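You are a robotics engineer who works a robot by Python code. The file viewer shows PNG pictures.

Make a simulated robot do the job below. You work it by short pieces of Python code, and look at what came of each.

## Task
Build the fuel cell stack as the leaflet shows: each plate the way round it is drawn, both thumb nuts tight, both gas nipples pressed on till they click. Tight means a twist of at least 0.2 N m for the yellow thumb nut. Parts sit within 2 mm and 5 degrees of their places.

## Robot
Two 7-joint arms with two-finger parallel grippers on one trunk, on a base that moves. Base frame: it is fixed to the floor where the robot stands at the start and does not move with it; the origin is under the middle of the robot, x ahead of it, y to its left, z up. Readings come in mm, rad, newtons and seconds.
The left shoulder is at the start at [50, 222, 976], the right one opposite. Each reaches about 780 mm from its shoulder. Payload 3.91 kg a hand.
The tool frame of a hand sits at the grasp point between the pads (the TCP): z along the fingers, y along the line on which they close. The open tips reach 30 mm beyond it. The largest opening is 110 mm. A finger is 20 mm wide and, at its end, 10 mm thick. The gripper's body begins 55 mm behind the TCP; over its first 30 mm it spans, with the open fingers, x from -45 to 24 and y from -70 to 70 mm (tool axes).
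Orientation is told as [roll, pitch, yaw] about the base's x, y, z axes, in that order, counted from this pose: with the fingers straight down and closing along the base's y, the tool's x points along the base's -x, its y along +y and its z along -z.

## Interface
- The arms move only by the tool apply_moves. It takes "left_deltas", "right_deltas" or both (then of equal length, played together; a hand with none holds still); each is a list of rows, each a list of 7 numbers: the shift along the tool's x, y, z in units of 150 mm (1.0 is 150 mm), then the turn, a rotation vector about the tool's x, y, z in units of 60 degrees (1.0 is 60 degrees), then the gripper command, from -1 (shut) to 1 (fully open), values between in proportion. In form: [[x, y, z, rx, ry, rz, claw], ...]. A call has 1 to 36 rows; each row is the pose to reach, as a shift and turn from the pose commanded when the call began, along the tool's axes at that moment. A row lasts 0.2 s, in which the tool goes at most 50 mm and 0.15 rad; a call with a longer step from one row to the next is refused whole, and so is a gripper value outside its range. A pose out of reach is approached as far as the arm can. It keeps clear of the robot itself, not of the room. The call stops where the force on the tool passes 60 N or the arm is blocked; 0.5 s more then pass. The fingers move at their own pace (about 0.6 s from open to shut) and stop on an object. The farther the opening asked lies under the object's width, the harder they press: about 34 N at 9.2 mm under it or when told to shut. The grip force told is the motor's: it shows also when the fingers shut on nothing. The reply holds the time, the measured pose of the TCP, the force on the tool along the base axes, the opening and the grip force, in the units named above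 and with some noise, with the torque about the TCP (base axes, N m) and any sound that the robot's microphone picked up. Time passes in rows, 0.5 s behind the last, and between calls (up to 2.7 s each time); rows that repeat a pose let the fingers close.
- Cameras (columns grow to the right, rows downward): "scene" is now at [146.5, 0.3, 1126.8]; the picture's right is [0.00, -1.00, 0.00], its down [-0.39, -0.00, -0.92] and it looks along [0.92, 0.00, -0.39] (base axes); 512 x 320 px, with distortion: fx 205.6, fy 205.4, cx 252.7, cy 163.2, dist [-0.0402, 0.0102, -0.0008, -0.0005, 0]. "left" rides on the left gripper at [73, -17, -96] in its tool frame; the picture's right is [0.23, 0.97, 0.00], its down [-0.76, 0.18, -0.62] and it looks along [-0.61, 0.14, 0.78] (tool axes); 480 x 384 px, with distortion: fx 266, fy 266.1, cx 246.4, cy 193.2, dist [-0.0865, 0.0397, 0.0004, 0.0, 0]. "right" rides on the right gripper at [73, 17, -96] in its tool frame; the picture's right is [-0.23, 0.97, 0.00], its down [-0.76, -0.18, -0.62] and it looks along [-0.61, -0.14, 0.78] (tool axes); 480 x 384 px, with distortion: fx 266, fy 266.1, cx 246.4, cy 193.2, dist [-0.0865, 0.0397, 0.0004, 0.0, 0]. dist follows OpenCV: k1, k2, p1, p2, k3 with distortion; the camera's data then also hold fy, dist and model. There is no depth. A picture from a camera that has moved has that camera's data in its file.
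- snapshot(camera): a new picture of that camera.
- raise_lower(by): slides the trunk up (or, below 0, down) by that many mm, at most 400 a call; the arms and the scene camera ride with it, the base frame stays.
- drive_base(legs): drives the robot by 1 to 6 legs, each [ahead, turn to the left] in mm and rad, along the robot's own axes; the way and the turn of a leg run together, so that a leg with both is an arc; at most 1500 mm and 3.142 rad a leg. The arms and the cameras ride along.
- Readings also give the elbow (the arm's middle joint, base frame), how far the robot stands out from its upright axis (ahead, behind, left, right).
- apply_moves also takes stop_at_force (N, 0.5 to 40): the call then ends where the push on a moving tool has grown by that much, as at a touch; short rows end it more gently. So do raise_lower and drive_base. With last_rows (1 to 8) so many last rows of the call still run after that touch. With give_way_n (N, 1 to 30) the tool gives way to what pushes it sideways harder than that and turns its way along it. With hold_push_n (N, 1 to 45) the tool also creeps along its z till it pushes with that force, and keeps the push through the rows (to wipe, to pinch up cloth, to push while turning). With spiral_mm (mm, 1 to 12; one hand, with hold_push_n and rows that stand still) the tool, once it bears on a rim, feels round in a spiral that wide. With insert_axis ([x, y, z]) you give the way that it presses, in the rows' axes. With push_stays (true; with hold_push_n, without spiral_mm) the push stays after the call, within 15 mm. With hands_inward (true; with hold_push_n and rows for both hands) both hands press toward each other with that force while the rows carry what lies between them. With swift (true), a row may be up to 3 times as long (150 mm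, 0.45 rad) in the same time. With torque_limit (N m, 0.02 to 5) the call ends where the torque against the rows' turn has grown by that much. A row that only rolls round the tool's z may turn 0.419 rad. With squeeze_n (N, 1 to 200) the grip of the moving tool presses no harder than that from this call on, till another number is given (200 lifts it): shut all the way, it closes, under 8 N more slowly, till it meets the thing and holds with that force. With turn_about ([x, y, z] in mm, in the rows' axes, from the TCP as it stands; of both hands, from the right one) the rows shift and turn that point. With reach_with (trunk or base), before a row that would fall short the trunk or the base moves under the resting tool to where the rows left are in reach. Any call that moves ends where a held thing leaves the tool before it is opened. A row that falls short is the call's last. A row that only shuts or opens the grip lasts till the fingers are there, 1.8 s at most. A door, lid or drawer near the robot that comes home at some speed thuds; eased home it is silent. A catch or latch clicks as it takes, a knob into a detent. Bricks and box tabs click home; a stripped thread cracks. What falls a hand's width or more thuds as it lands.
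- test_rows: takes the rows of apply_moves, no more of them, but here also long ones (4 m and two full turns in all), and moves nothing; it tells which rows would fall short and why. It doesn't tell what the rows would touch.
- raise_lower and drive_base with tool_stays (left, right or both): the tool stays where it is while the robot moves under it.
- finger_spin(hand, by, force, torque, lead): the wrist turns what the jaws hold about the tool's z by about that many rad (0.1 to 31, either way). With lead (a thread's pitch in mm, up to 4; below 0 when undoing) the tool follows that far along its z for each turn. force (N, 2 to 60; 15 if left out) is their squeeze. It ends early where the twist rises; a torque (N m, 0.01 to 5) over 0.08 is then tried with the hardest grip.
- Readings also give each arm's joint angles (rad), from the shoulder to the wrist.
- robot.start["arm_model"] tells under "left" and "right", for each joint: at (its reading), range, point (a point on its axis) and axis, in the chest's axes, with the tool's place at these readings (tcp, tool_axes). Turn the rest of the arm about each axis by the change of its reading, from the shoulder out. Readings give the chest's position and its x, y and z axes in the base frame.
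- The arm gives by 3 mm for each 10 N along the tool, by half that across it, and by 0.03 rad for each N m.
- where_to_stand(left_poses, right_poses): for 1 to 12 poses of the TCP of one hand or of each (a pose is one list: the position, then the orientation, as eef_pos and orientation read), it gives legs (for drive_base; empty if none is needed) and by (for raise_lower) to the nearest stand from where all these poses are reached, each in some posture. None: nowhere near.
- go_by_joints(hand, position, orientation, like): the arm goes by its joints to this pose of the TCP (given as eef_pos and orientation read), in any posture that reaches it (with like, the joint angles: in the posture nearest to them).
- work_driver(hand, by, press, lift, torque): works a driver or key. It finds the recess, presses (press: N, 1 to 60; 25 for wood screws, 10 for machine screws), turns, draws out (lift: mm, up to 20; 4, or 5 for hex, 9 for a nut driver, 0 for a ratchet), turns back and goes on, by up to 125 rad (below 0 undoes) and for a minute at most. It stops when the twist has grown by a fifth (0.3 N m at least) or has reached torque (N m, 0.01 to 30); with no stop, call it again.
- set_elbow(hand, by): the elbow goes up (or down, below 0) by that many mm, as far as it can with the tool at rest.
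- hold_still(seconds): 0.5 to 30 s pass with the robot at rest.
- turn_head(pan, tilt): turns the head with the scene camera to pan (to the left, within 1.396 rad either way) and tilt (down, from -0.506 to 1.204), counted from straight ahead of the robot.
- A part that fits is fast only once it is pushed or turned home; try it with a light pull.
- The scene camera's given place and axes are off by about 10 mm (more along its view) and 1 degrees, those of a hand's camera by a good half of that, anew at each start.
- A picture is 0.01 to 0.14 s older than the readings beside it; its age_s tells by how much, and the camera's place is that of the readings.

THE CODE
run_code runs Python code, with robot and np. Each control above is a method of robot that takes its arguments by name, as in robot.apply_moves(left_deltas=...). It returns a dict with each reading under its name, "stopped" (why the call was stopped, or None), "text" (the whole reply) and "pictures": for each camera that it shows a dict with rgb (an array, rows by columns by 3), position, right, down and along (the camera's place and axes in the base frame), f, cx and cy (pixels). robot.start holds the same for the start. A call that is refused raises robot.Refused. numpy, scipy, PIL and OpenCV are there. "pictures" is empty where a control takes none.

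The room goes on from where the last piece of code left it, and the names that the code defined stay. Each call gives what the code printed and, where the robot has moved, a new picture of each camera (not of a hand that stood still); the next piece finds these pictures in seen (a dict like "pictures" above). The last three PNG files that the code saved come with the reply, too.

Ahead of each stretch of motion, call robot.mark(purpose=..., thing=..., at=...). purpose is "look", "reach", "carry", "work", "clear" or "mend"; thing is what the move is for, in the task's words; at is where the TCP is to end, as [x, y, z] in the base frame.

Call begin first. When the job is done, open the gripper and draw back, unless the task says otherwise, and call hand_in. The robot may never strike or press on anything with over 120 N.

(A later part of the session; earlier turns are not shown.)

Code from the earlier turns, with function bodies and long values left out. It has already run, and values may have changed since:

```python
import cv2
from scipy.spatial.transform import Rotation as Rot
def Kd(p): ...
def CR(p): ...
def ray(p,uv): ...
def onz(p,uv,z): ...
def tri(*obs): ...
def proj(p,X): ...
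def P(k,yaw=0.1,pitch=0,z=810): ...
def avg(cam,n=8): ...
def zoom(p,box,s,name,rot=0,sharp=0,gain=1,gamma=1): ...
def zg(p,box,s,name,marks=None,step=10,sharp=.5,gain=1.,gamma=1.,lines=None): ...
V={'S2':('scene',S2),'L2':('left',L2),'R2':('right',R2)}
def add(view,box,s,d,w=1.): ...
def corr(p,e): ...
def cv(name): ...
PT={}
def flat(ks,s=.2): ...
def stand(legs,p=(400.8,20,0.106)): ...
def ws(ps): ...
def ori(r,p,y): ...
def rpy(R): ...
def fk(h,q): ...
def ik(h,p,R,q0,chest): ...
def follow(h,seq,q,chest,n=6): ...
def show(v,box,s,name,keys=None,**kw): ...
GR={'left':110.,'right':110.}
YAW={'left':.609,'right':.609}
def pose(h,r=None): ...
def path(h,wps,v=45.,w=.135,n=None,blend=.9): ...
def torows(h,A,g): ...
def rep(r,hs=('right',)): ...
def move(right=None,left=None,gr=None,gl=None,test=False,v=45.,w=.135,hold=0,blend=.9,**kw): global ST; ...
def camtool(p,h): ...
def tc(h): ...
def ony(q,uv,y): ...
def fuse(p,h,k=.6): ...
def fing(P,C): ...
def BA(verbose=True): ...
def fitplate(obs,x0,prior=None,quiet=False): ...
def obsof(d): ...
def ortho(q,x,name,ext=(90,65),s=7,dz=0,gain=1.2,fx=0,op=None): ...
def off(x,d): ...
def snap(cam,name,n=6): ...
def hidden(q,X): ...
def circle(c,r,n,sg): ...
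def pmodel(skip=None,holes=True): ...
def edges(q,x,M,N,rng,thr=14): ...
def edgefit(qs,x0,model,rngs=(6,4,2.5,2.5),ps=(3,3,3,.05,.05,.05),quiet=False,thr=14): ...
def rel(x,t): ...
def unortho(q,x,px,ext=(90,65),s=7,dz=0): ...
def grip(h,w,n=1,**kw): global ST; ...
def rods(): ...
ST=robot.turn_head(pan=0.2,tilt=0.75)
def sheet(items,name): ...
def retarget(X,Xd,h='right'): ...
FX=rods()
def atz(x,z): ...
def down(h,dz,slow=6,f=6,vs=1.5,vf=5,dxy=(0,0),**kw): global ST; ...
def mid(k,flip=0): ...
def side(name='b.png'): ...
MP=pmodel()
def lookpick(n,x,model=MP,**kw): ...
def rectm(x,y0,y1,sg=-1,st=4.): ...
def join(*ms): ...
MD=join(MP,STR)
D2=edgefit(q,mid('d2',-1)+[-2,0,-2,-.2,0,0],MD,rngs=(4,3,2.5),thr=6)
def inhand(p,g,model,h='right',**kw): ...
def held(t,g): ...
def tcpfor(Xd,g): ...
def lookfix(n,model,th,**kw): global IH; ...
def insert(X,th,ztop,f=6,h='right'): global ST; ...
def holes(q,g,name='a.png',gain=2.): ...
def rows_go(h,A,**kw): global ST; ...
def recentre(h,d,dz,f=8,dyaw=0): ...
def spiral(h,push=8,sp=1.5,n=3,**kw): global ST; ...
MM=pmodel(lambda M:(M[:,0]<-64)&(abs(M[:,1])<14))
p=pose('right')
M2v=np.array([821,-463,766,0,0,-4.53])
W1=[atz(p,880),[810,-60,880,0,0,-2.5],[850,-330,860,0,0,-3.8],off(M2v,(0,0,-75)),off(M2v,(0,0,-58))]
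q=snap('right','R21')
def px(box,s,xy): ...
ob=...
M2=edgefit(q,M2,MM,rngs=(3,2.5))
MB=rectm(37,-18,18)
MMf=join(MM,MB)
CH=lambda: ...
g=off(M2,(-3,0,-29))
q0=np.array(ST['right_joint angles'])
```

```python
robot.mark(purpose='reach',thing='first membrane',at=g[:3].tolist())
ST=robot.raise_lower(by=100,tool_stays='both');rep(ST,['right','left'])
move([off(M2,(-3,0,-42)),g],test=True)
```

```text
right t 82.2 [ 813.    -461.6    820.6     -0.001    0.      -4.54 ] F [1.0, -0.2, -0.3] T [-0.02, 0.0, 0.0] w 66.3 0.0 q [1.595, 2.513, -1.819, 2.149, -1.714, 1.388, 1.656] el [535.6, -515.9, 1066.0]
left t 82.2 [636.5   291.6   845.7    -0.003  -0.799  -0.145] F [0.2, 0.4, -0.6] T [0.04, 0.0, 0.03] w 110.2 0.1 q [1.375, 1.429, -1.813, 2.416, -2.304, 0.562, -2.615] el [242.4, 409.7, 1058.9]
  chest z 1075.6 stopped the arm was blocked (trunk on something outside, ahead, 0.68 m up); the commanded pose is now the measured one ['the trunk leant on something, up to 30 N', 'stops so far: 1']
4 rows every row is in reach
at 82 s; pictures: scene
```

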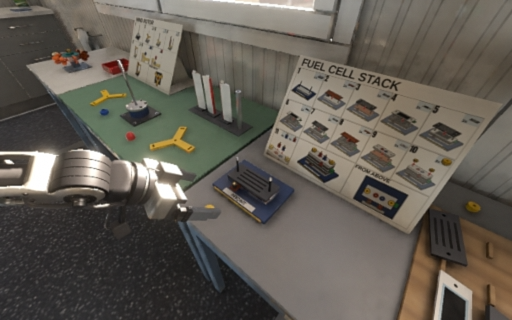

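```python
robot.mark(purpose='mend',thing='trunk clear of the table',at=pose('right')[:3].tolist())
ST=robot.raise_lower(by=-35,tool_stays='both');rep(ST,['right','left']);print(ST['robot x, y, heading'],ST['chest position'],ST['stands out'])
q,M2=lookpick(22,M2,MMf)
for ro in (M2[3],-.2,-.18,-.15):
    Mx=M2.copy();Mx[3]=ro;print(ro);move([off(Mx,(-3,0,-42)),off(Mx,(-3,0,-28))],test=True)
ql=side()
```

```text
right t 83.5 [ 812.9   -461.4    820.6     -0.001    0.      -4.54 ] F [-0.2, 0.3, -0.4] T [0.03, 0.02, 0.02] w 66.3 0.1 q [1.574, 2.529, -1.696, 2.169, -1.641, 1.471, 1.651] el [532.5, -516.5, 1040.5]
left t 83.5 [635.7   290.6   846.9    -0.003  -0.799  -0.145] F [0.5, -0.2, 1.0] T [-0.01, 0.02, -0.02] w 110.2 0.1 q [1.417, 1.464, -1.714, 2.459, -2.124, 0.641, -2.704] el [233.7, 405.8, 1032.1]
  chest z 1043.9 stopped None ['stops so far: 1']
[444.8, -79.4, 0.602] [446.6, -74.1, 1043.9] [430.0, 293.0, 578.0, 613.0]
edgefit [ 817.163 -462.286  765.343   -0.231    0.004   -4.555] n [206] med 0.11 in 0.97
rel [ 1.603 -3.993 55.261  0.23   0.006  0.014] moved [-0.153 -0.25  -0.71  -0.     0.001 -0.001]
-0.2310119941705007
4 rows every row is in reach
-0.2
3 rows every row is in reach
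-0.18
3 rows every row is in reach
-0.15
3 rows every row is in reach
at 83 s; pictures: scene, a.png, b.png
```

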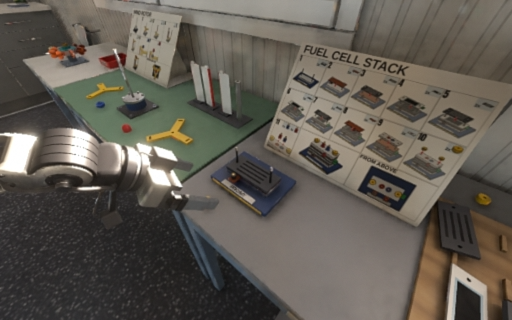

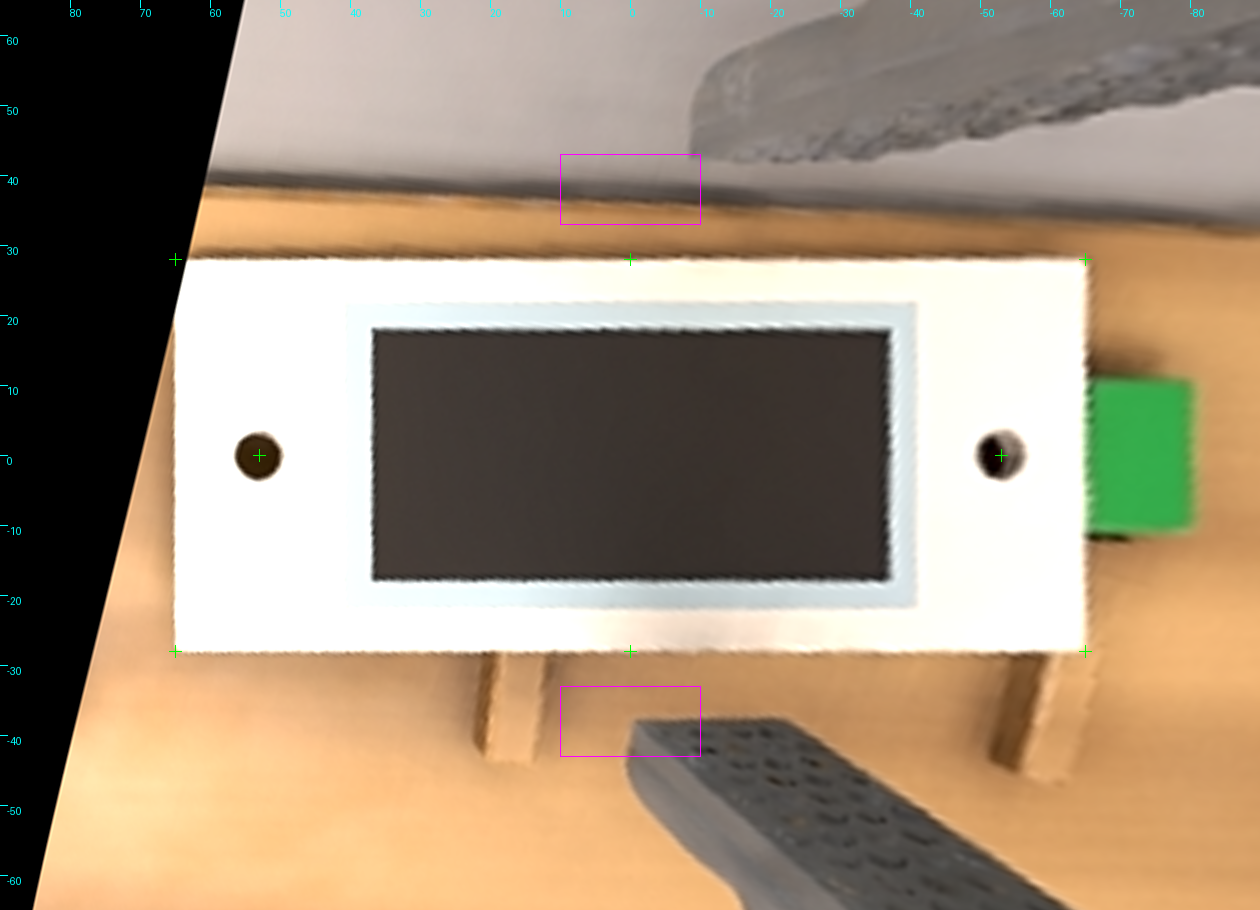

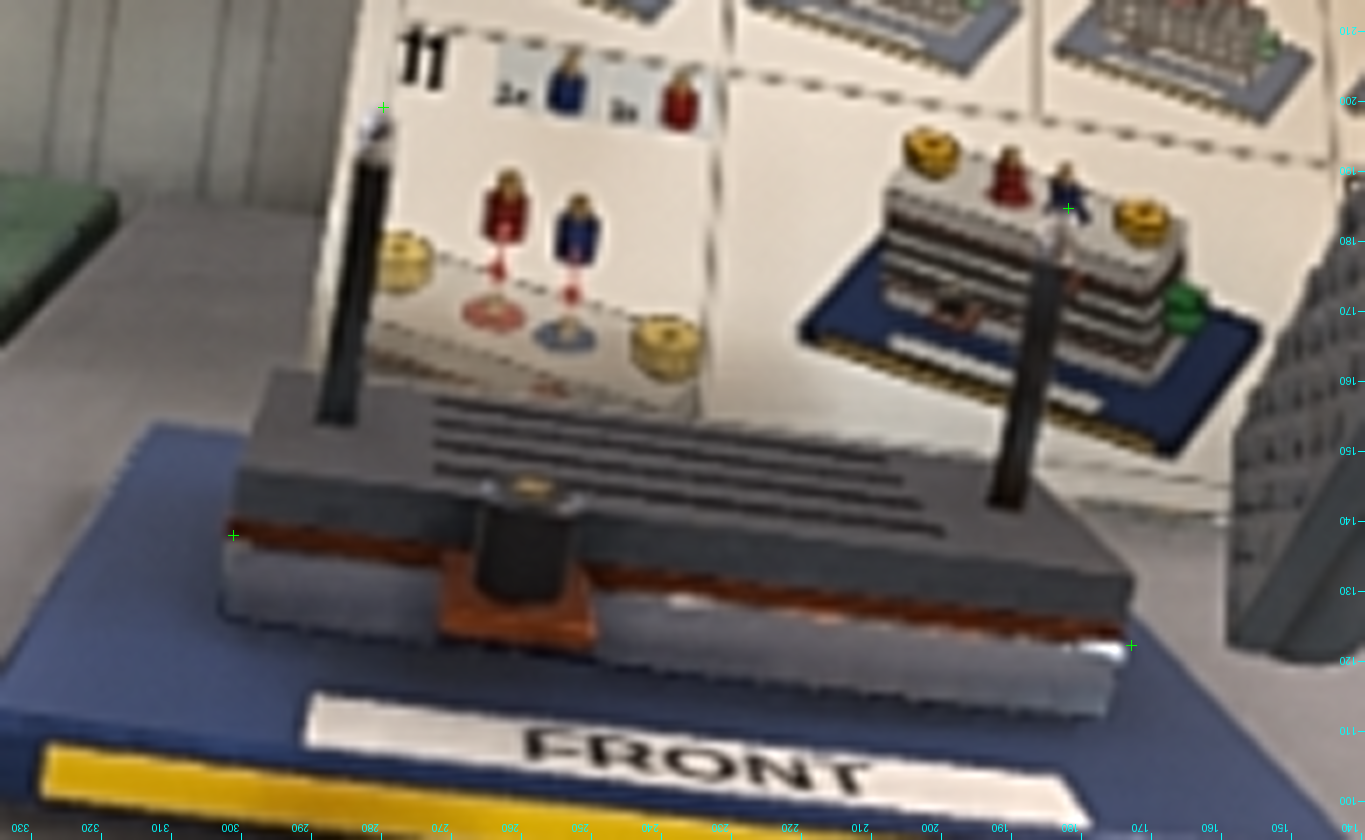

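```python
Mx=M2.copy();Mx[3]=-.19
robot.mark(purpose='reach',thing='first membrane',at=off(Mx,(-3,0,-28))[:3].tolist())
move([off(Mx,(-3,0,-40))],gr=(63,0),v=12,w=.05)
q,M2=lookpick(23,M2,MMf)
```

```text
right t 85.2 [ 810.1   -461.8    804.7     -0.187   -0.004   -4.555] F [1.0, 0.7, 0.2] T [-0.01, 0.02, 0.01] w 63.5 0.1 q [0.918, 2.559, -1.744, 2.239, -1.426, 0.635, 1.599] el [560.6, -486.0, 1184.7]
  chest z 1042.7 stopped None ["right joints allow a turn about the tool's z of: [3.665, -4.538]", 'stops so far: 1']
edgefit [ 819.02  -462.594  765.966   -0.217   -0.003   -4.555] n [203] med 0.1 in 0.98
rel [ 2.336 -1.335 39.665  0.03   0.001 -0.001] moved [ 1.857 -0.308  0.623  0.014 -0.006 -0.   ]
at 85 s; pictures: scene, right, a.png
```

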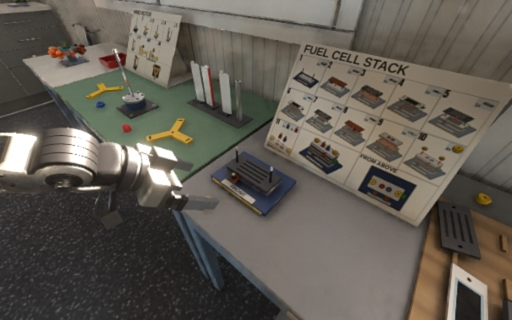

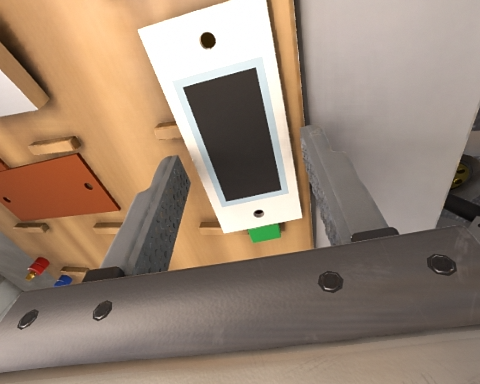

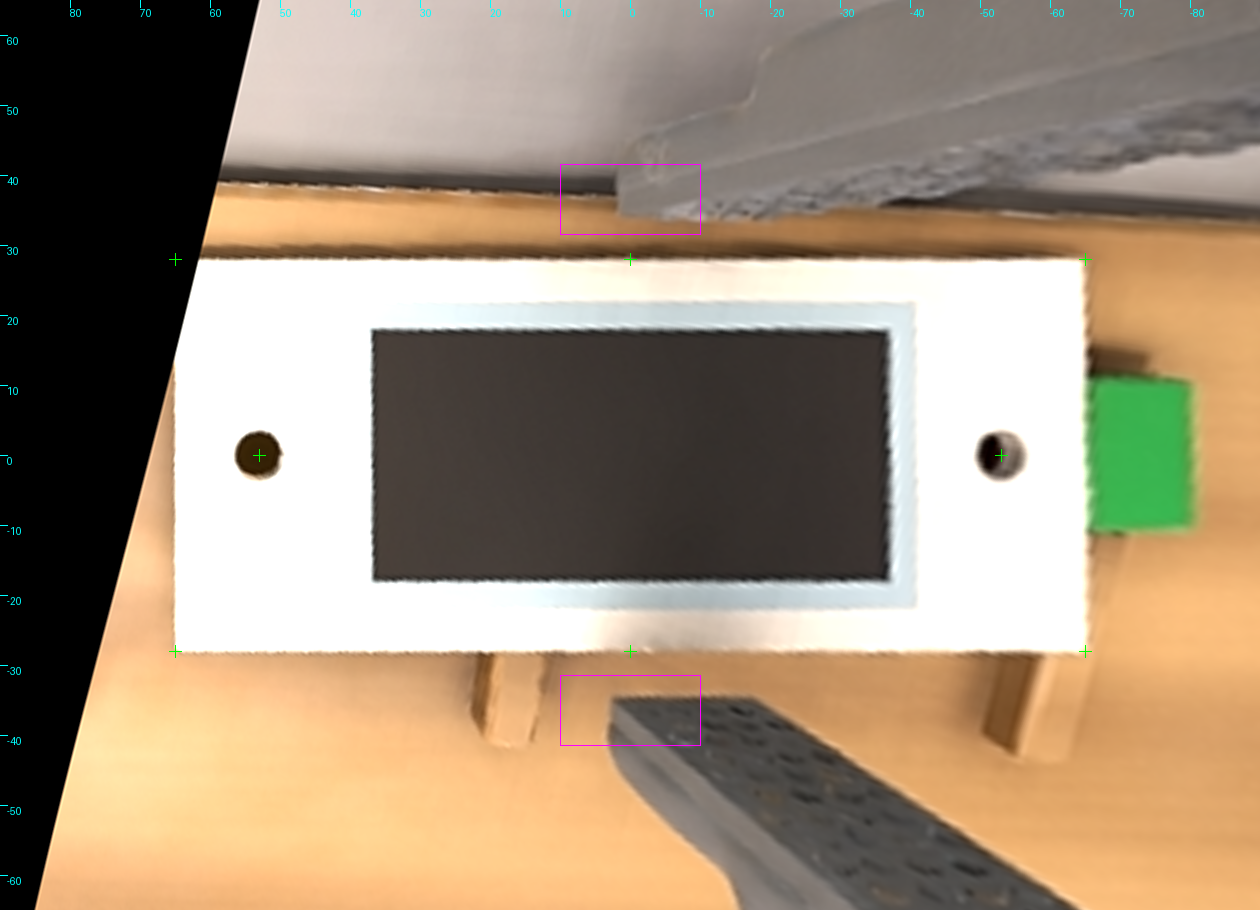

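```python
Mx=M2.copy();Mx[3]=-.187
r=move([off(Mx,(-3,0,-34)),off(Mx,(-3,0,-25.5))],v=3,blend=.4,stop_at_force=5)
grip('right',49,2)
q=snap('right','R24');IH=inhand(q,rel(M2,pose('right')),MMf);print(IH)
```

```text
right t 87.0 [ 811.9   -460.7    794.5     -0.187   -0.002   -4.555] F [-0.3, 0.5, 0.5] T [0.01, -0.01, 0.0] w 63.5 0.1 q [0.913, 2.524, -1.763, 2.229, -1.463, 0.607, 1.634] el [569.6, -487.7, 1179.9]
  chest z 1042.7 stopped stopped in row 7 (right hand): the force on the tool changed by as much as was asked; the commanded pose now lies on the row's line, as far along as the tool got ["right joints allow a turn about the tool's z of: [3.84, -4.538]", 'stops so far: 1', "stopped in row 7 (right hand): the force on the tool changed by as much as was asked; the commanded pose now lies on the row's line, as far along as the tool got"]
right t 87.7 [ 811.8   -460.8    794.5     -0.187   -0.002   -4.555] F [0.0, 0.7, 0.0] T [0.04, -0.02, -0.02] w 55.2 20.6 q [0.913, 2.524, -1.763, 2.229, -1.463, 0.607, 1.634] el [569.6, -487.7, 1179.9]
  chest z 1042.7 stopped None ['left_mean force: [0.03, 0.31, 0.03]', 'right_mean force: [0.26, -0.19, 0.5]', "right joints allow a turn about the tool's z of: [3.84, -4.538]", 'stops so far: 1']
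[ 3.522 -0.124 29.175  0.04   0.003 -0.001]
at 88 s; pictures: scene, right
```

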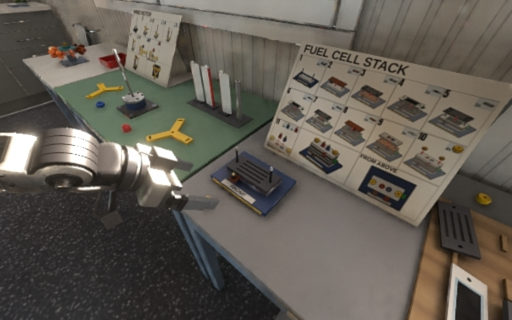

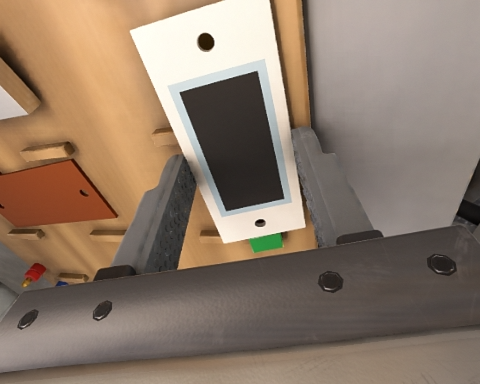

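```python
robot.mark(purpose='carry',thing='first membrane',at=[784,265,819])
p=pose('right');move([p+[2,1,16,0,0,0]],v=10)
q=snap('right','R25');IH=inhand(q,IH,MMf);print(IH)
t=tcpfor(atz(FX,845),IH);p=pose('right')
W1=[p+[25,30,45,.15,0,.1],[850,-300,875,0,0,-3.7],[808,-60,885,0,0,-2.3],atz(off(t,(-100,0,0)),t[2]+14),atz(t,t[2]+10)]
move(W1,v=38,blend=.5,test=True)
```

```text
right t 88.8 [ 814.8   -459.3    810.5     -0.187   -0.002   -4.555] F [0.2, -0.1, -1.2] T [0.01, -0.02, 0.0] w 55.2 20.3 q [0.906, 2.557, -1.707, 2.238, -1.403, 0.653, 1.602] el [563.0, -485.8, 1190.2]
  chest z 1042.7 stopped None ["right joints allow a turn about the tool's z of: [3.665, -4.538]", 'stops so far: 1']
[ 3.537 -0.112 29.132  0.039  0.003 -0.001]
28 rows every row is in reach
at 89 s; pictures: scene, right
```

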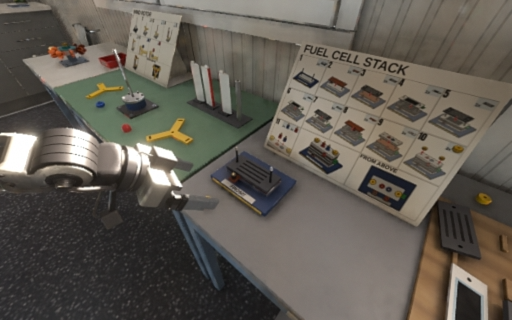

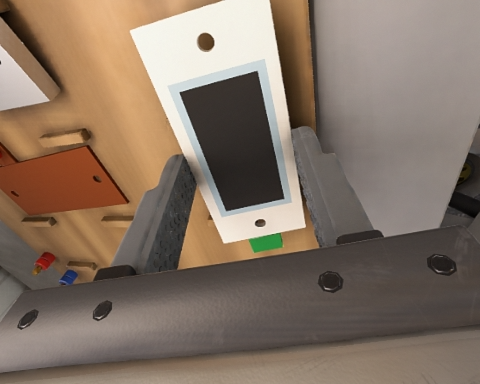

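```python
W1[-1]=atz(t,t[2]+4)
move(W1,v=38,blend=.5)
Lref=V['L8'][1]['rgb']
def leftview(n=6):
    rgb=avg('left',n)['rgb'];g=lambda a:a[30:112,130:345].mean(2).astype(np.float32)
    (dx,dy),_=cv2.phaseCorrelate(g(Lref),g(rgb),cv2.createHanningWindow((215,82),cv2.CV_32F))
    Wm=np.float32([[1,0,dx],[0,1,dy]]);_,Wm=cv2.findTransformECC(g(Lref),g(rgb),Wm,cv2.MOTION_TRANSLATION)
    q=dict(cv('L8'));q['rgb']=rgb;q['cx']+=float(Wm[0,2]);q['cy']+=float(Wm[1,2]);print('left drift',Wm[:,2]);return q
def side(name='b.png'):
    ql=leftview(8);zg(ql,(140,95,335,215),7,None,marks=proj(ql,[PT[k] for k in('tipL','tipR','bFR','bFL')]),gain=1.5).rotate(180).save(name);return ql
def lookfix(n,model,th,**kw):
    global IH
    q=snap('right','R%d'%n);ql=leftview()
    IH=inhand(q,IH,model,rngs=(5,3,2.5),**kw)
    Rt=CR(q)@CR(tc('right')).T;t=np.r_[q['position']-Rt@tc('right')['position'],rpy(Rt)];X=held(t,IH);print('in hand',IH,'\nplate',X,'err',X-FX)
    mk=[off(X,m)[:3] for m in [(65,-28,0),(-65,-28,0),(53,0,0),(-53,0,0),(65,-28,th),(-65,-28,th)]];tips=[PT['tipL'],PT['tipR']]
    sheet([(q,proj(q,m)[0],14,16,dict(gain=g,marks=proj(q,tips+[PT['lab2'],PT['nut1']]))) for m,g in ((mk[2],2.),(PT['lab2'],1.2),(PT['nut1'],1.2))],'a.png')
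    zg(ql,(140,150,310,225),8,'b.png',marks=proj(ql,mk[:2]+mk[4:]+tips),gain=1.3,gamma=.9)
    return q,ql,X
q,ql,X=lookfix(26,MMf,5)
```

```text
right t 94.9 [782.9   264.1   876.1     0.046  -0.006  -1.467] F [0.3, -0.4, 0.0] T [0.05, -0.01, -0.03] w 55.2 20.4 q [1.545, -0.112, -1.45, 1.108, -1.695, 1.681, 0.143] el [824.8, -17.1, 1039.3]
  chest z 1044.7 stopped None ["right joints allow a turn about the tool's z of: [2.793, -3.142]", 'stops so far: 1']
left drift [1.051 0.249]
in hand [ 3.555 -0.097 29.057  0.04   0.004 -0.001] 
plate [783.519 268.545 846.498   0.006  -0.002  -1.466] err [-0.513  0.286 13.998  0.006 -0.002  0.001]
at 95 s; pictures: scene, right, a.png, b.png
```

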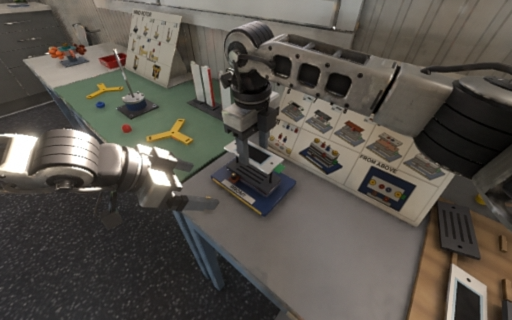

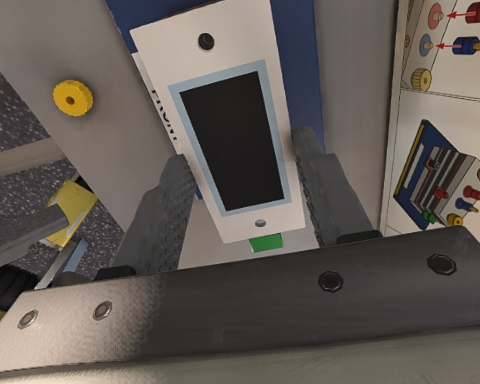

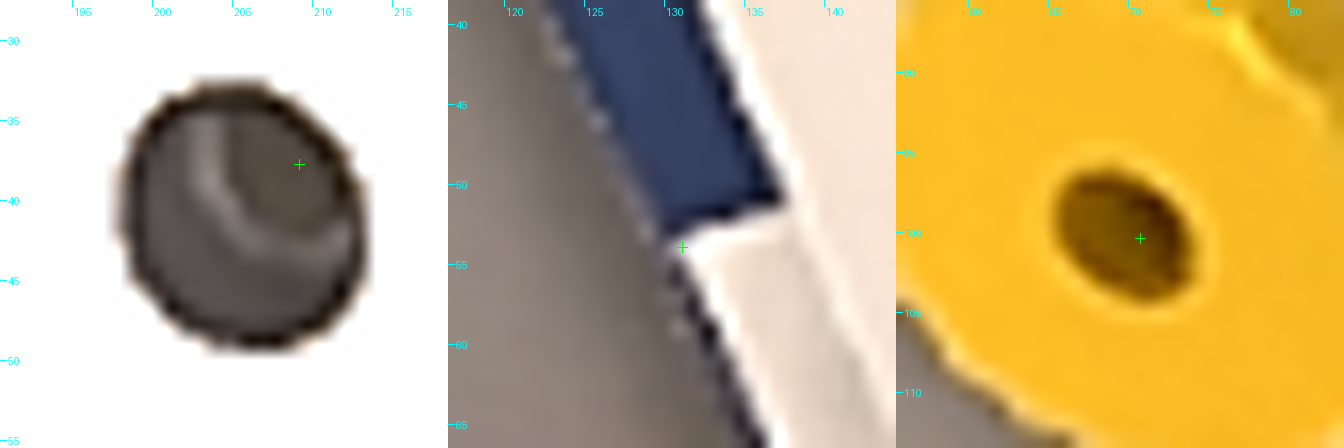

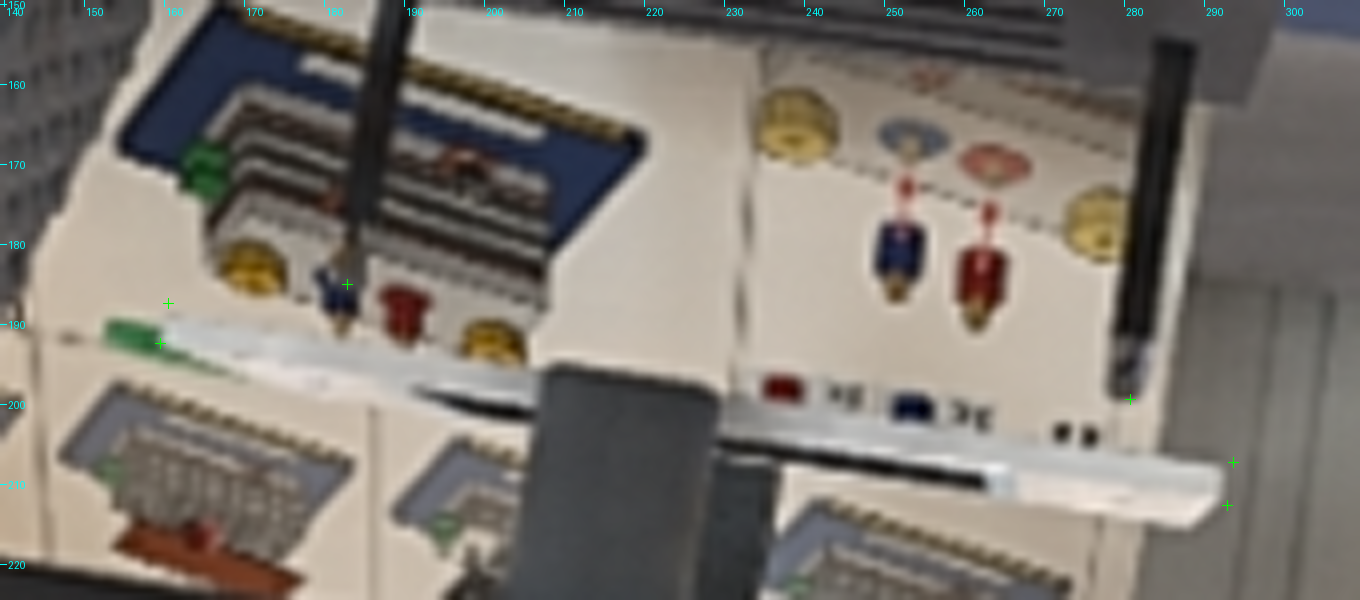

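```python
X[0]+=.15;X[1]-=.3;X[3:5]*=.5
insert(X,4,789.5,f=13)
q=snap('right','R27');IH=inhand(q,IH,MB,rngs=(4,3,2.5));print(IH);side();holes(q,IH,gain=1.2)
```

```text
right t 97.5 [782.2   265.    856.3     0.038  -0.01   -1.47 ] F [-0.3, 0.1, -0.2] T [0.03, 0.0, 0.02] w 55.3 20.1 q [1.513, -0.113, -1.473, 1.096, -1.707, 1.653, 0.136] el [823.0, -18.3, 1029.6]
  chest z 1044.6 stopped stopped in row 11 (right hand): the force on the tool changed by as much as was asked; the commanded pose now lies on the row's line, as far along as the tool got ["right joints allow a turn about the tool's z of: [2.793, -3.142]", 'stops so far: 1', "stopped in row 11 (right hand): the force on the tool changed by as much as was asked; the commanded pose now lies on the row's line, as far along as the tool got"]
aim [783.344 264.091 818.101   0.043  -0.005  -1.468] 18
[ 3.419 -0.14  28.185  0.017  0.013  0.001]
left drift [1.179 0.274]
at 97 s; pictures: scene, right, b.png, a.png
```

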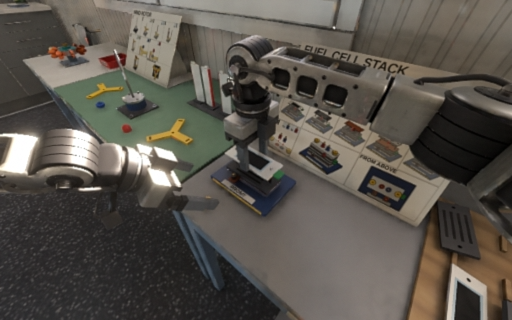

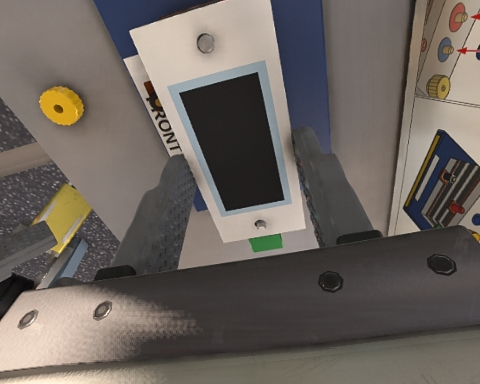

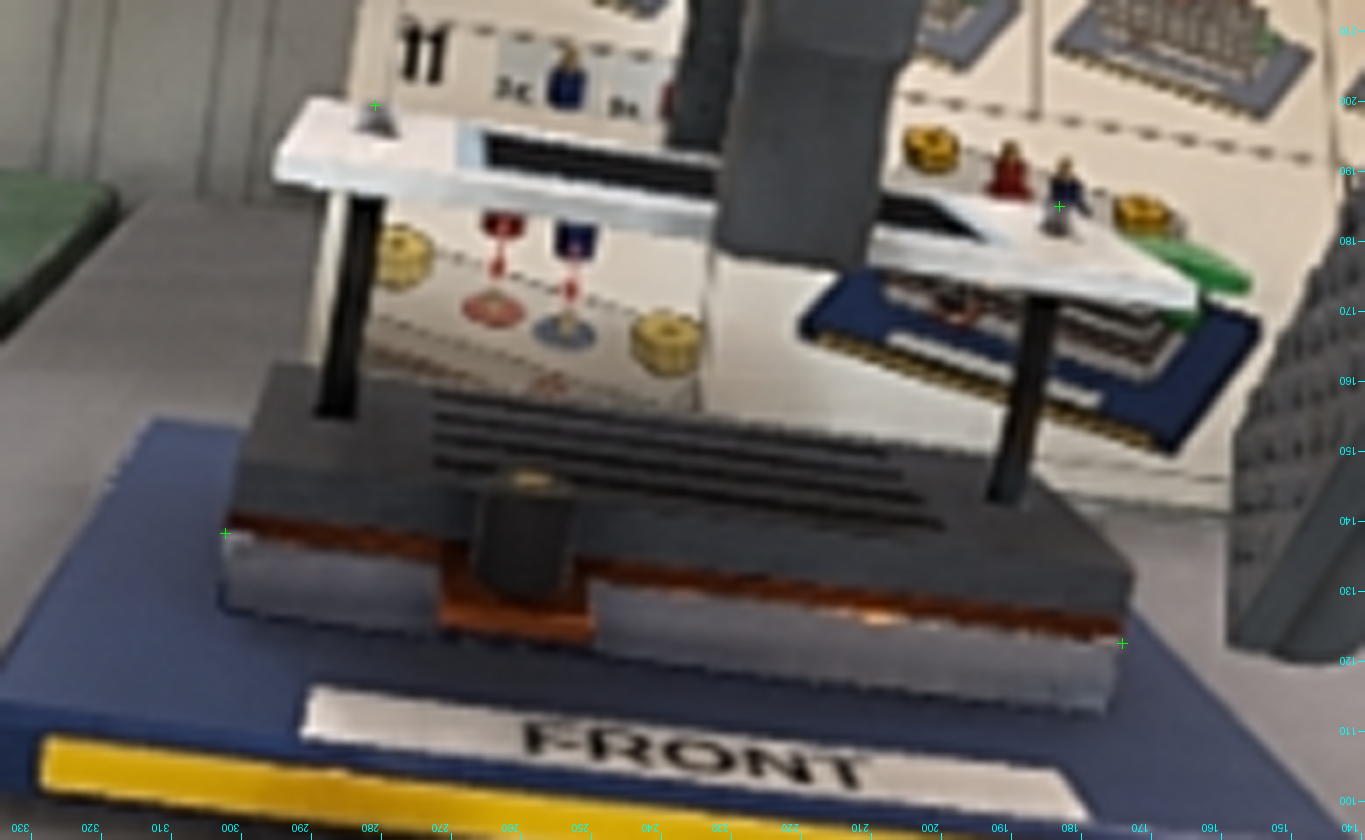

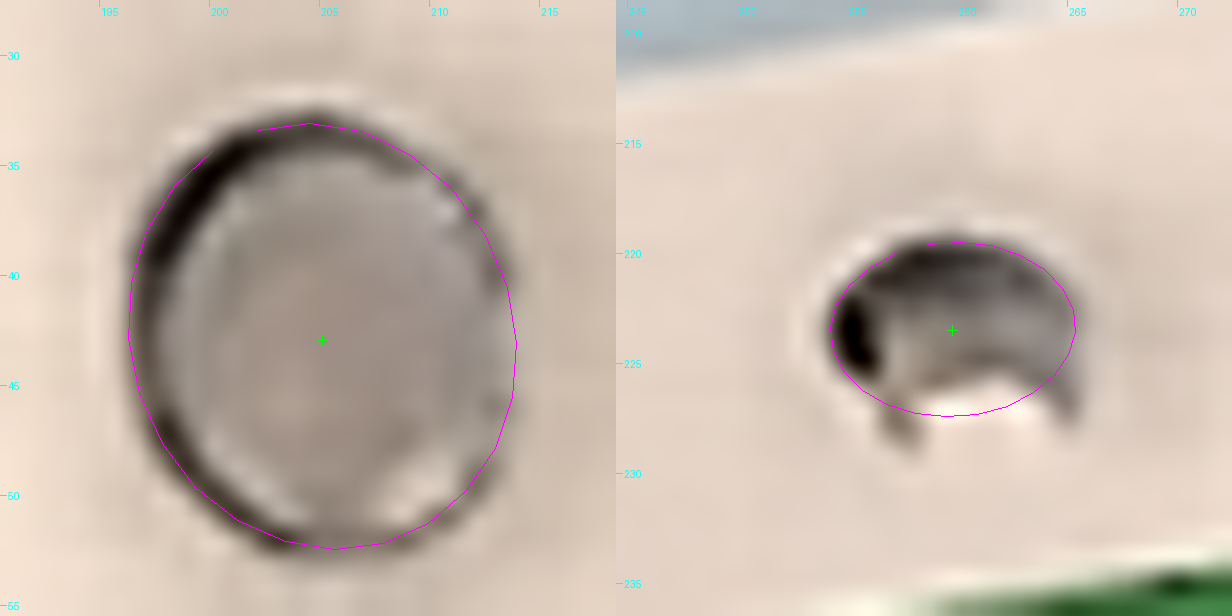

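```python
def creep(h,t,n,push=5,**kw):
    return rows_go(h,[t]*n,hold_push_n=push,**kw)
p=pose('right');X=held(p,IH);Xd=off(X,(-.15,.55,0));Xd[3:5]=Xd[3:5]*.3;t=retarget(X,Xd);print(X,t)
creep('right',t,16)
q=snap('right','R28');IH=inhand(q,IH,MB,rngs=(4,3,2.5));print(IH,held(pose('right'),IH));side();holes(q,IH,gain=1.2)
```

```text
[782.811 268.214 828.097   0.021   0.003  -1.471] [783.165 265.005 856.328   0.023  -0.012  -1.47 ]
right t 101.0 [783.2   264.4   822.9     0.028  -0.01   -1.467] F [-0.3, -1.3, -1.0] T [0.0, 0.02, 0.0] w 55.3 19.9 q [1.457, -0.11, -1.506, 1.082, -1.731, 1.599, 0.122] el [825.0, -20.0, 1008.8]
  chest z 1044.7 stopped None ['left_mean force: [0.05, 0.14, 0.06]', 'right_mean force: [-0.07, 0.13, -0.42]', "right joints allow a turn about the tool's z of: [2.967, -3.142]", 'stops so far: 1']
[ 3.445 -0.137 28.145  0.017  0.014  0.001] [783.52  267.614 794.729   0.011   0.004  -1.468]
left drift [1.058 0.106]
at 101 s; pictures: scene, right, b.png, a.png
```

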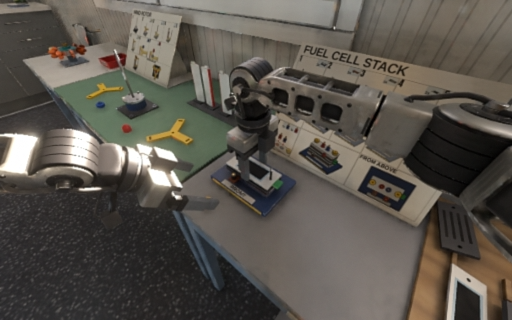

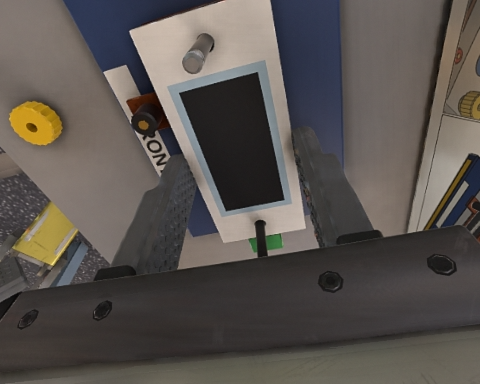

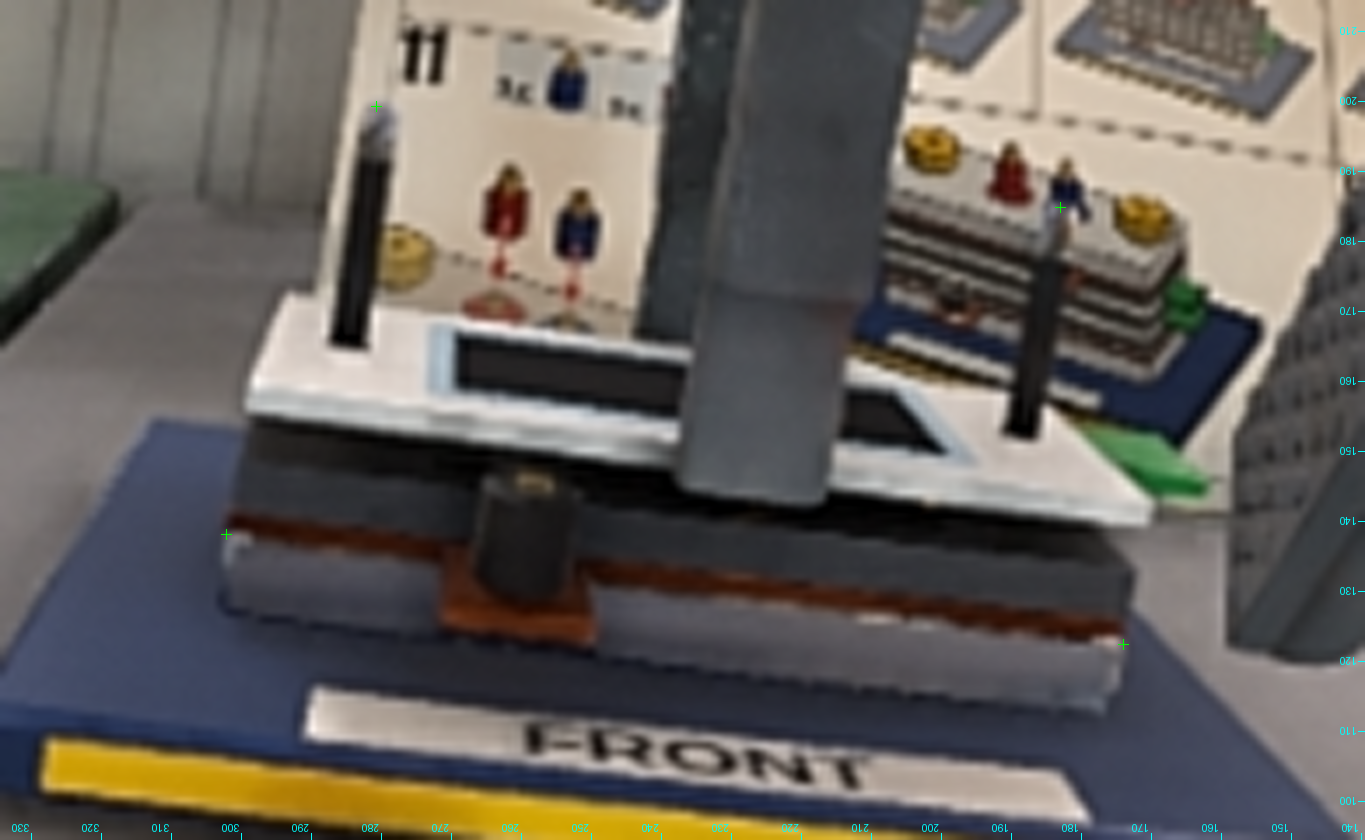

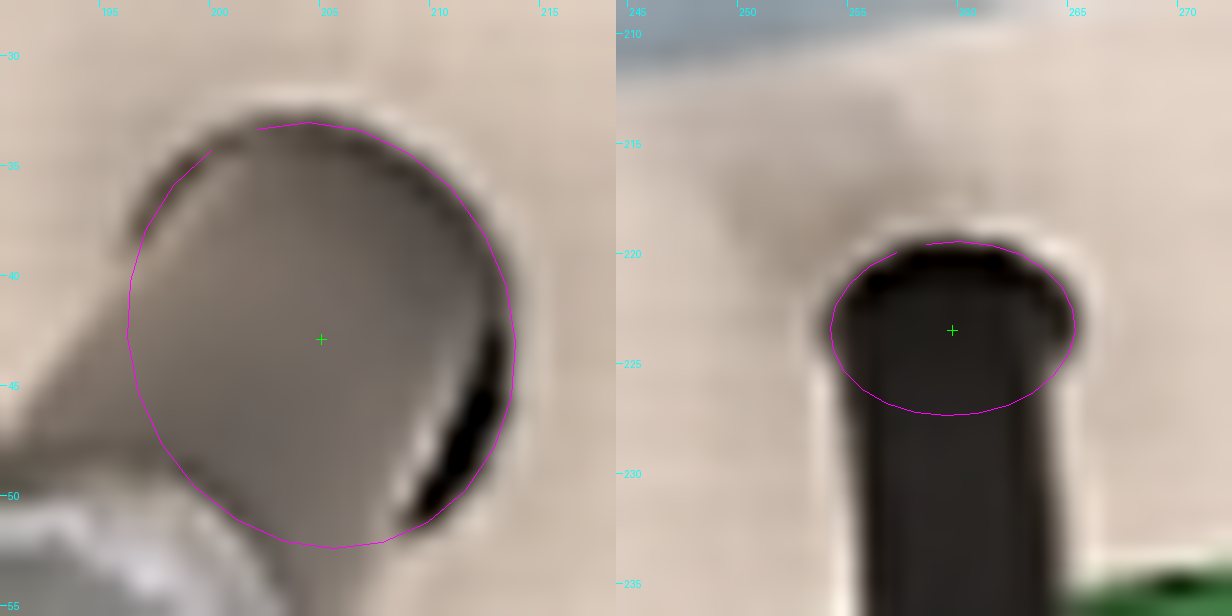

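```python
down('right',6.5,slow=4,f=4)
p=pose('right')
robot.mark(purpose='clear',thing='first membrane',at=atz(p,880)[:3].tolist())
grip('right',63)
W1=[atz(p,880),[800,-20,880,0,0,-2.3],off(D2,(0,0,-85)),off(D2,(0,0,-50))]
robot.mark(purpose='reach',thing='second graphite plate',at=off(D2,(0,0,-27))[:3].tolist())
move(W1,blend=.6)
q,D2=lookpick(29,D2,MP,thr=6);D2=edgefit(q,D2,MD,rngs=(3,2.5),thr=6);print(rel(D2,pose('right')));side()
```

```text
right t 102.1 [784.1   264.6   817.4     0.024  -0.008  -1.468] F [0.5, -0.3, 2.3] T [-0.02, 0.08, 0.02] w 55.3 20.8 q [1.447, -0.11, -1.511, 1.08, -1.738, 1.588, 0.12] el [821.1, -19.1, 1009.5]
  chest z 1044.7 stopped None ["right joints allow a turn about the tool's z of: [2.967, -3.142]", 'stops so far: 1']
right t 102.7 [785.    263.5   815.2     0.024  -0.008  -1.468] F [0.4, 0.6, 0.2] T [-0.02, 0.01, -0.01] w 63.0 0.0 q [1.443, -0.108, -1.513, 1.08, -1.738, 1.587, 0.12] el [824.6, -20.7, 1006.0]
  chest z 1044.7 stopped None ['left_mean force: [0.0, -0.03, -0.01]', 'right_mean force: [0.38, -0.06, 0.96]', "right joints allow a turn about the tool's z of: [2.967, -3.142]", 'stops so far: 1']
right t 105.8 [ 815.4   -148.4    867.5     -0.116   -0.005   -2.709] F [0.9, 0.0, 0.3] T [0.02, 0.0, 0.03] w 63.0 0.0 q [1.295, 1.541, -1.236, 2.508, -1.475, 1.508, 1.143] el [806.4, -456.8, 1042.9]
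  chest z 1044.7 stopped None ['right hand out of reach, approached as far as the arm can: row 13 (row 13: joint 4 at its end (1 is at the shoulder); short by 38.0 mm and 0.122 rad)', "right joints allow a turn about the tool's z of: [1.745, -4.014]", 'stops so far: 1']
edgefit [ 824.361 -242.394  765.89    -0.205    0.003   -3.047] n [101] med 0.07 in 0.99
rel [-30.761 100.272  90.77    0.089   0.062   0.333] moved [-0.787 -1.607 -3.167  0.005  0.003  0.003]
edgefit [ 824.431 -241.129  768.914   -0.224   -0.002   -3.048] n [200] med 0.14 in 0.99
[-30.182  98.81   87.893   0.108   0.06    0.334]
left drift [0.712 0.347]
at 106 s; pictures: scene, right, a.png, b.png
```

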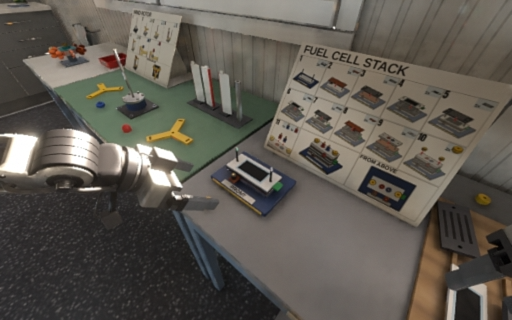

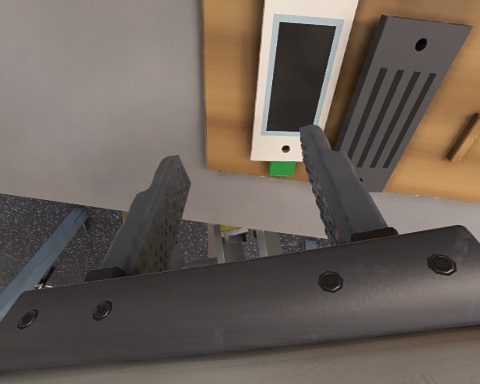

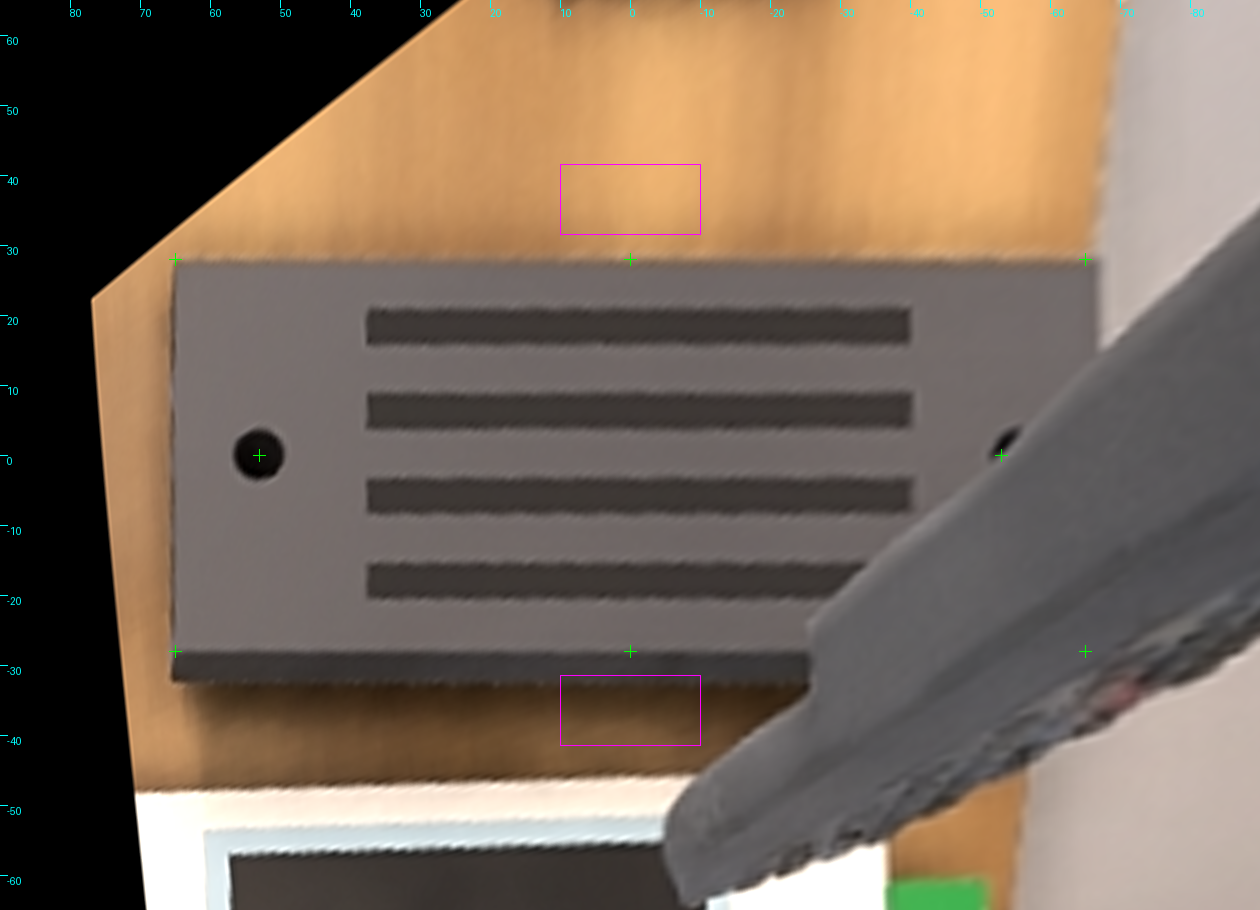

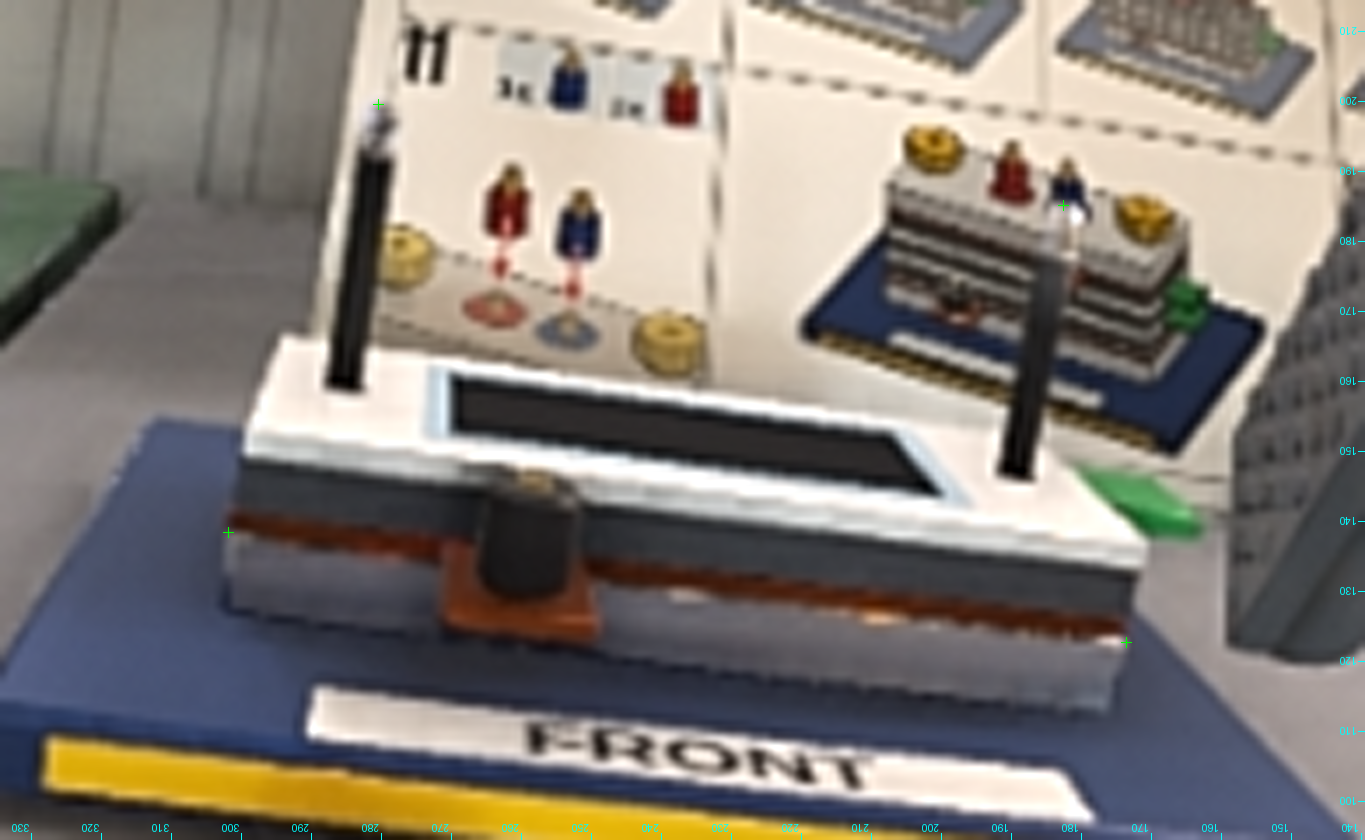

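```python
YAW['right']=-2.7
print(robot.test_rows(right_deltas=[[0,0,0,0,0,0,GR['right']/55-1]])['text'])
a,B,pts=fk('right',ST['right_joint angles']);print(np.linalg.norm(pts[5]-pts[1]))
D2[3]=-.21
M1=fitplate(obsof({'m1f':(53,0,0),'m1n':(-53,0,0),'m1a':(-65,28,0),'m1c':(65,28,0)})+[(q,np.array([285.5,148.5]),(-53,0,0),1)],[838,-171,764,-.2,0,-3.0]);M1=edgefit(q,M1,MMf);ortho(q,M1,'a.png',op=63)
def wd(t):
    c=CH();s=np.array([c[0],c[1],c[3]])+Rot.from_euler('z',c[2]).apply([50,-222.2,0]);return np.linalg.norm(off(t,(0,0,-190))[:3]-s).round(0)
for x in (0,6,12):
    print(x,[wd(off(D2,(x,0,-z))) for z in (70,45,27)],[wd(off(M1,(x,0,-z))) for z in (70,45,27)]);move([off(D2,(x+12,0,-70)),off(D2,(x,0,-42)),off(D2,(x,0,-26))],test=True)
```

```text
every row is in reach
220.5451337648774
plate [ 837.562 -170.877  766.509   -0.173   -0.004   -3.015] sd [0.18  0.167 0.33  0.015 0.005 0.003] rms 0.28
edgefit [ 835.757 -171.449  764.807   -0.18     0.004   -3.017] n [137] med 0.12 in 0.99
0 [np.float64(228.0), np.float64(229.0), np.float64(232.0)] [np.float64(228.0), np.float64(232.0), np.float64(236.0)]
5 rows every row is in reach
6 [np.float64(233.0), np.float64(235.0), np.float64(237.0)] [np.float64(234.0), np.float64(238.0), np.float64(242.0)]
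5 rows every row is in reach
12 [np.float64(239.0), np.float64(240.0), np.float64(243.0)] [np.float64(240.0), np.float64(244.0), np.float64(248.0)]
5 rows every row is in reach
at 106 s; pictures: scene, a.png
```

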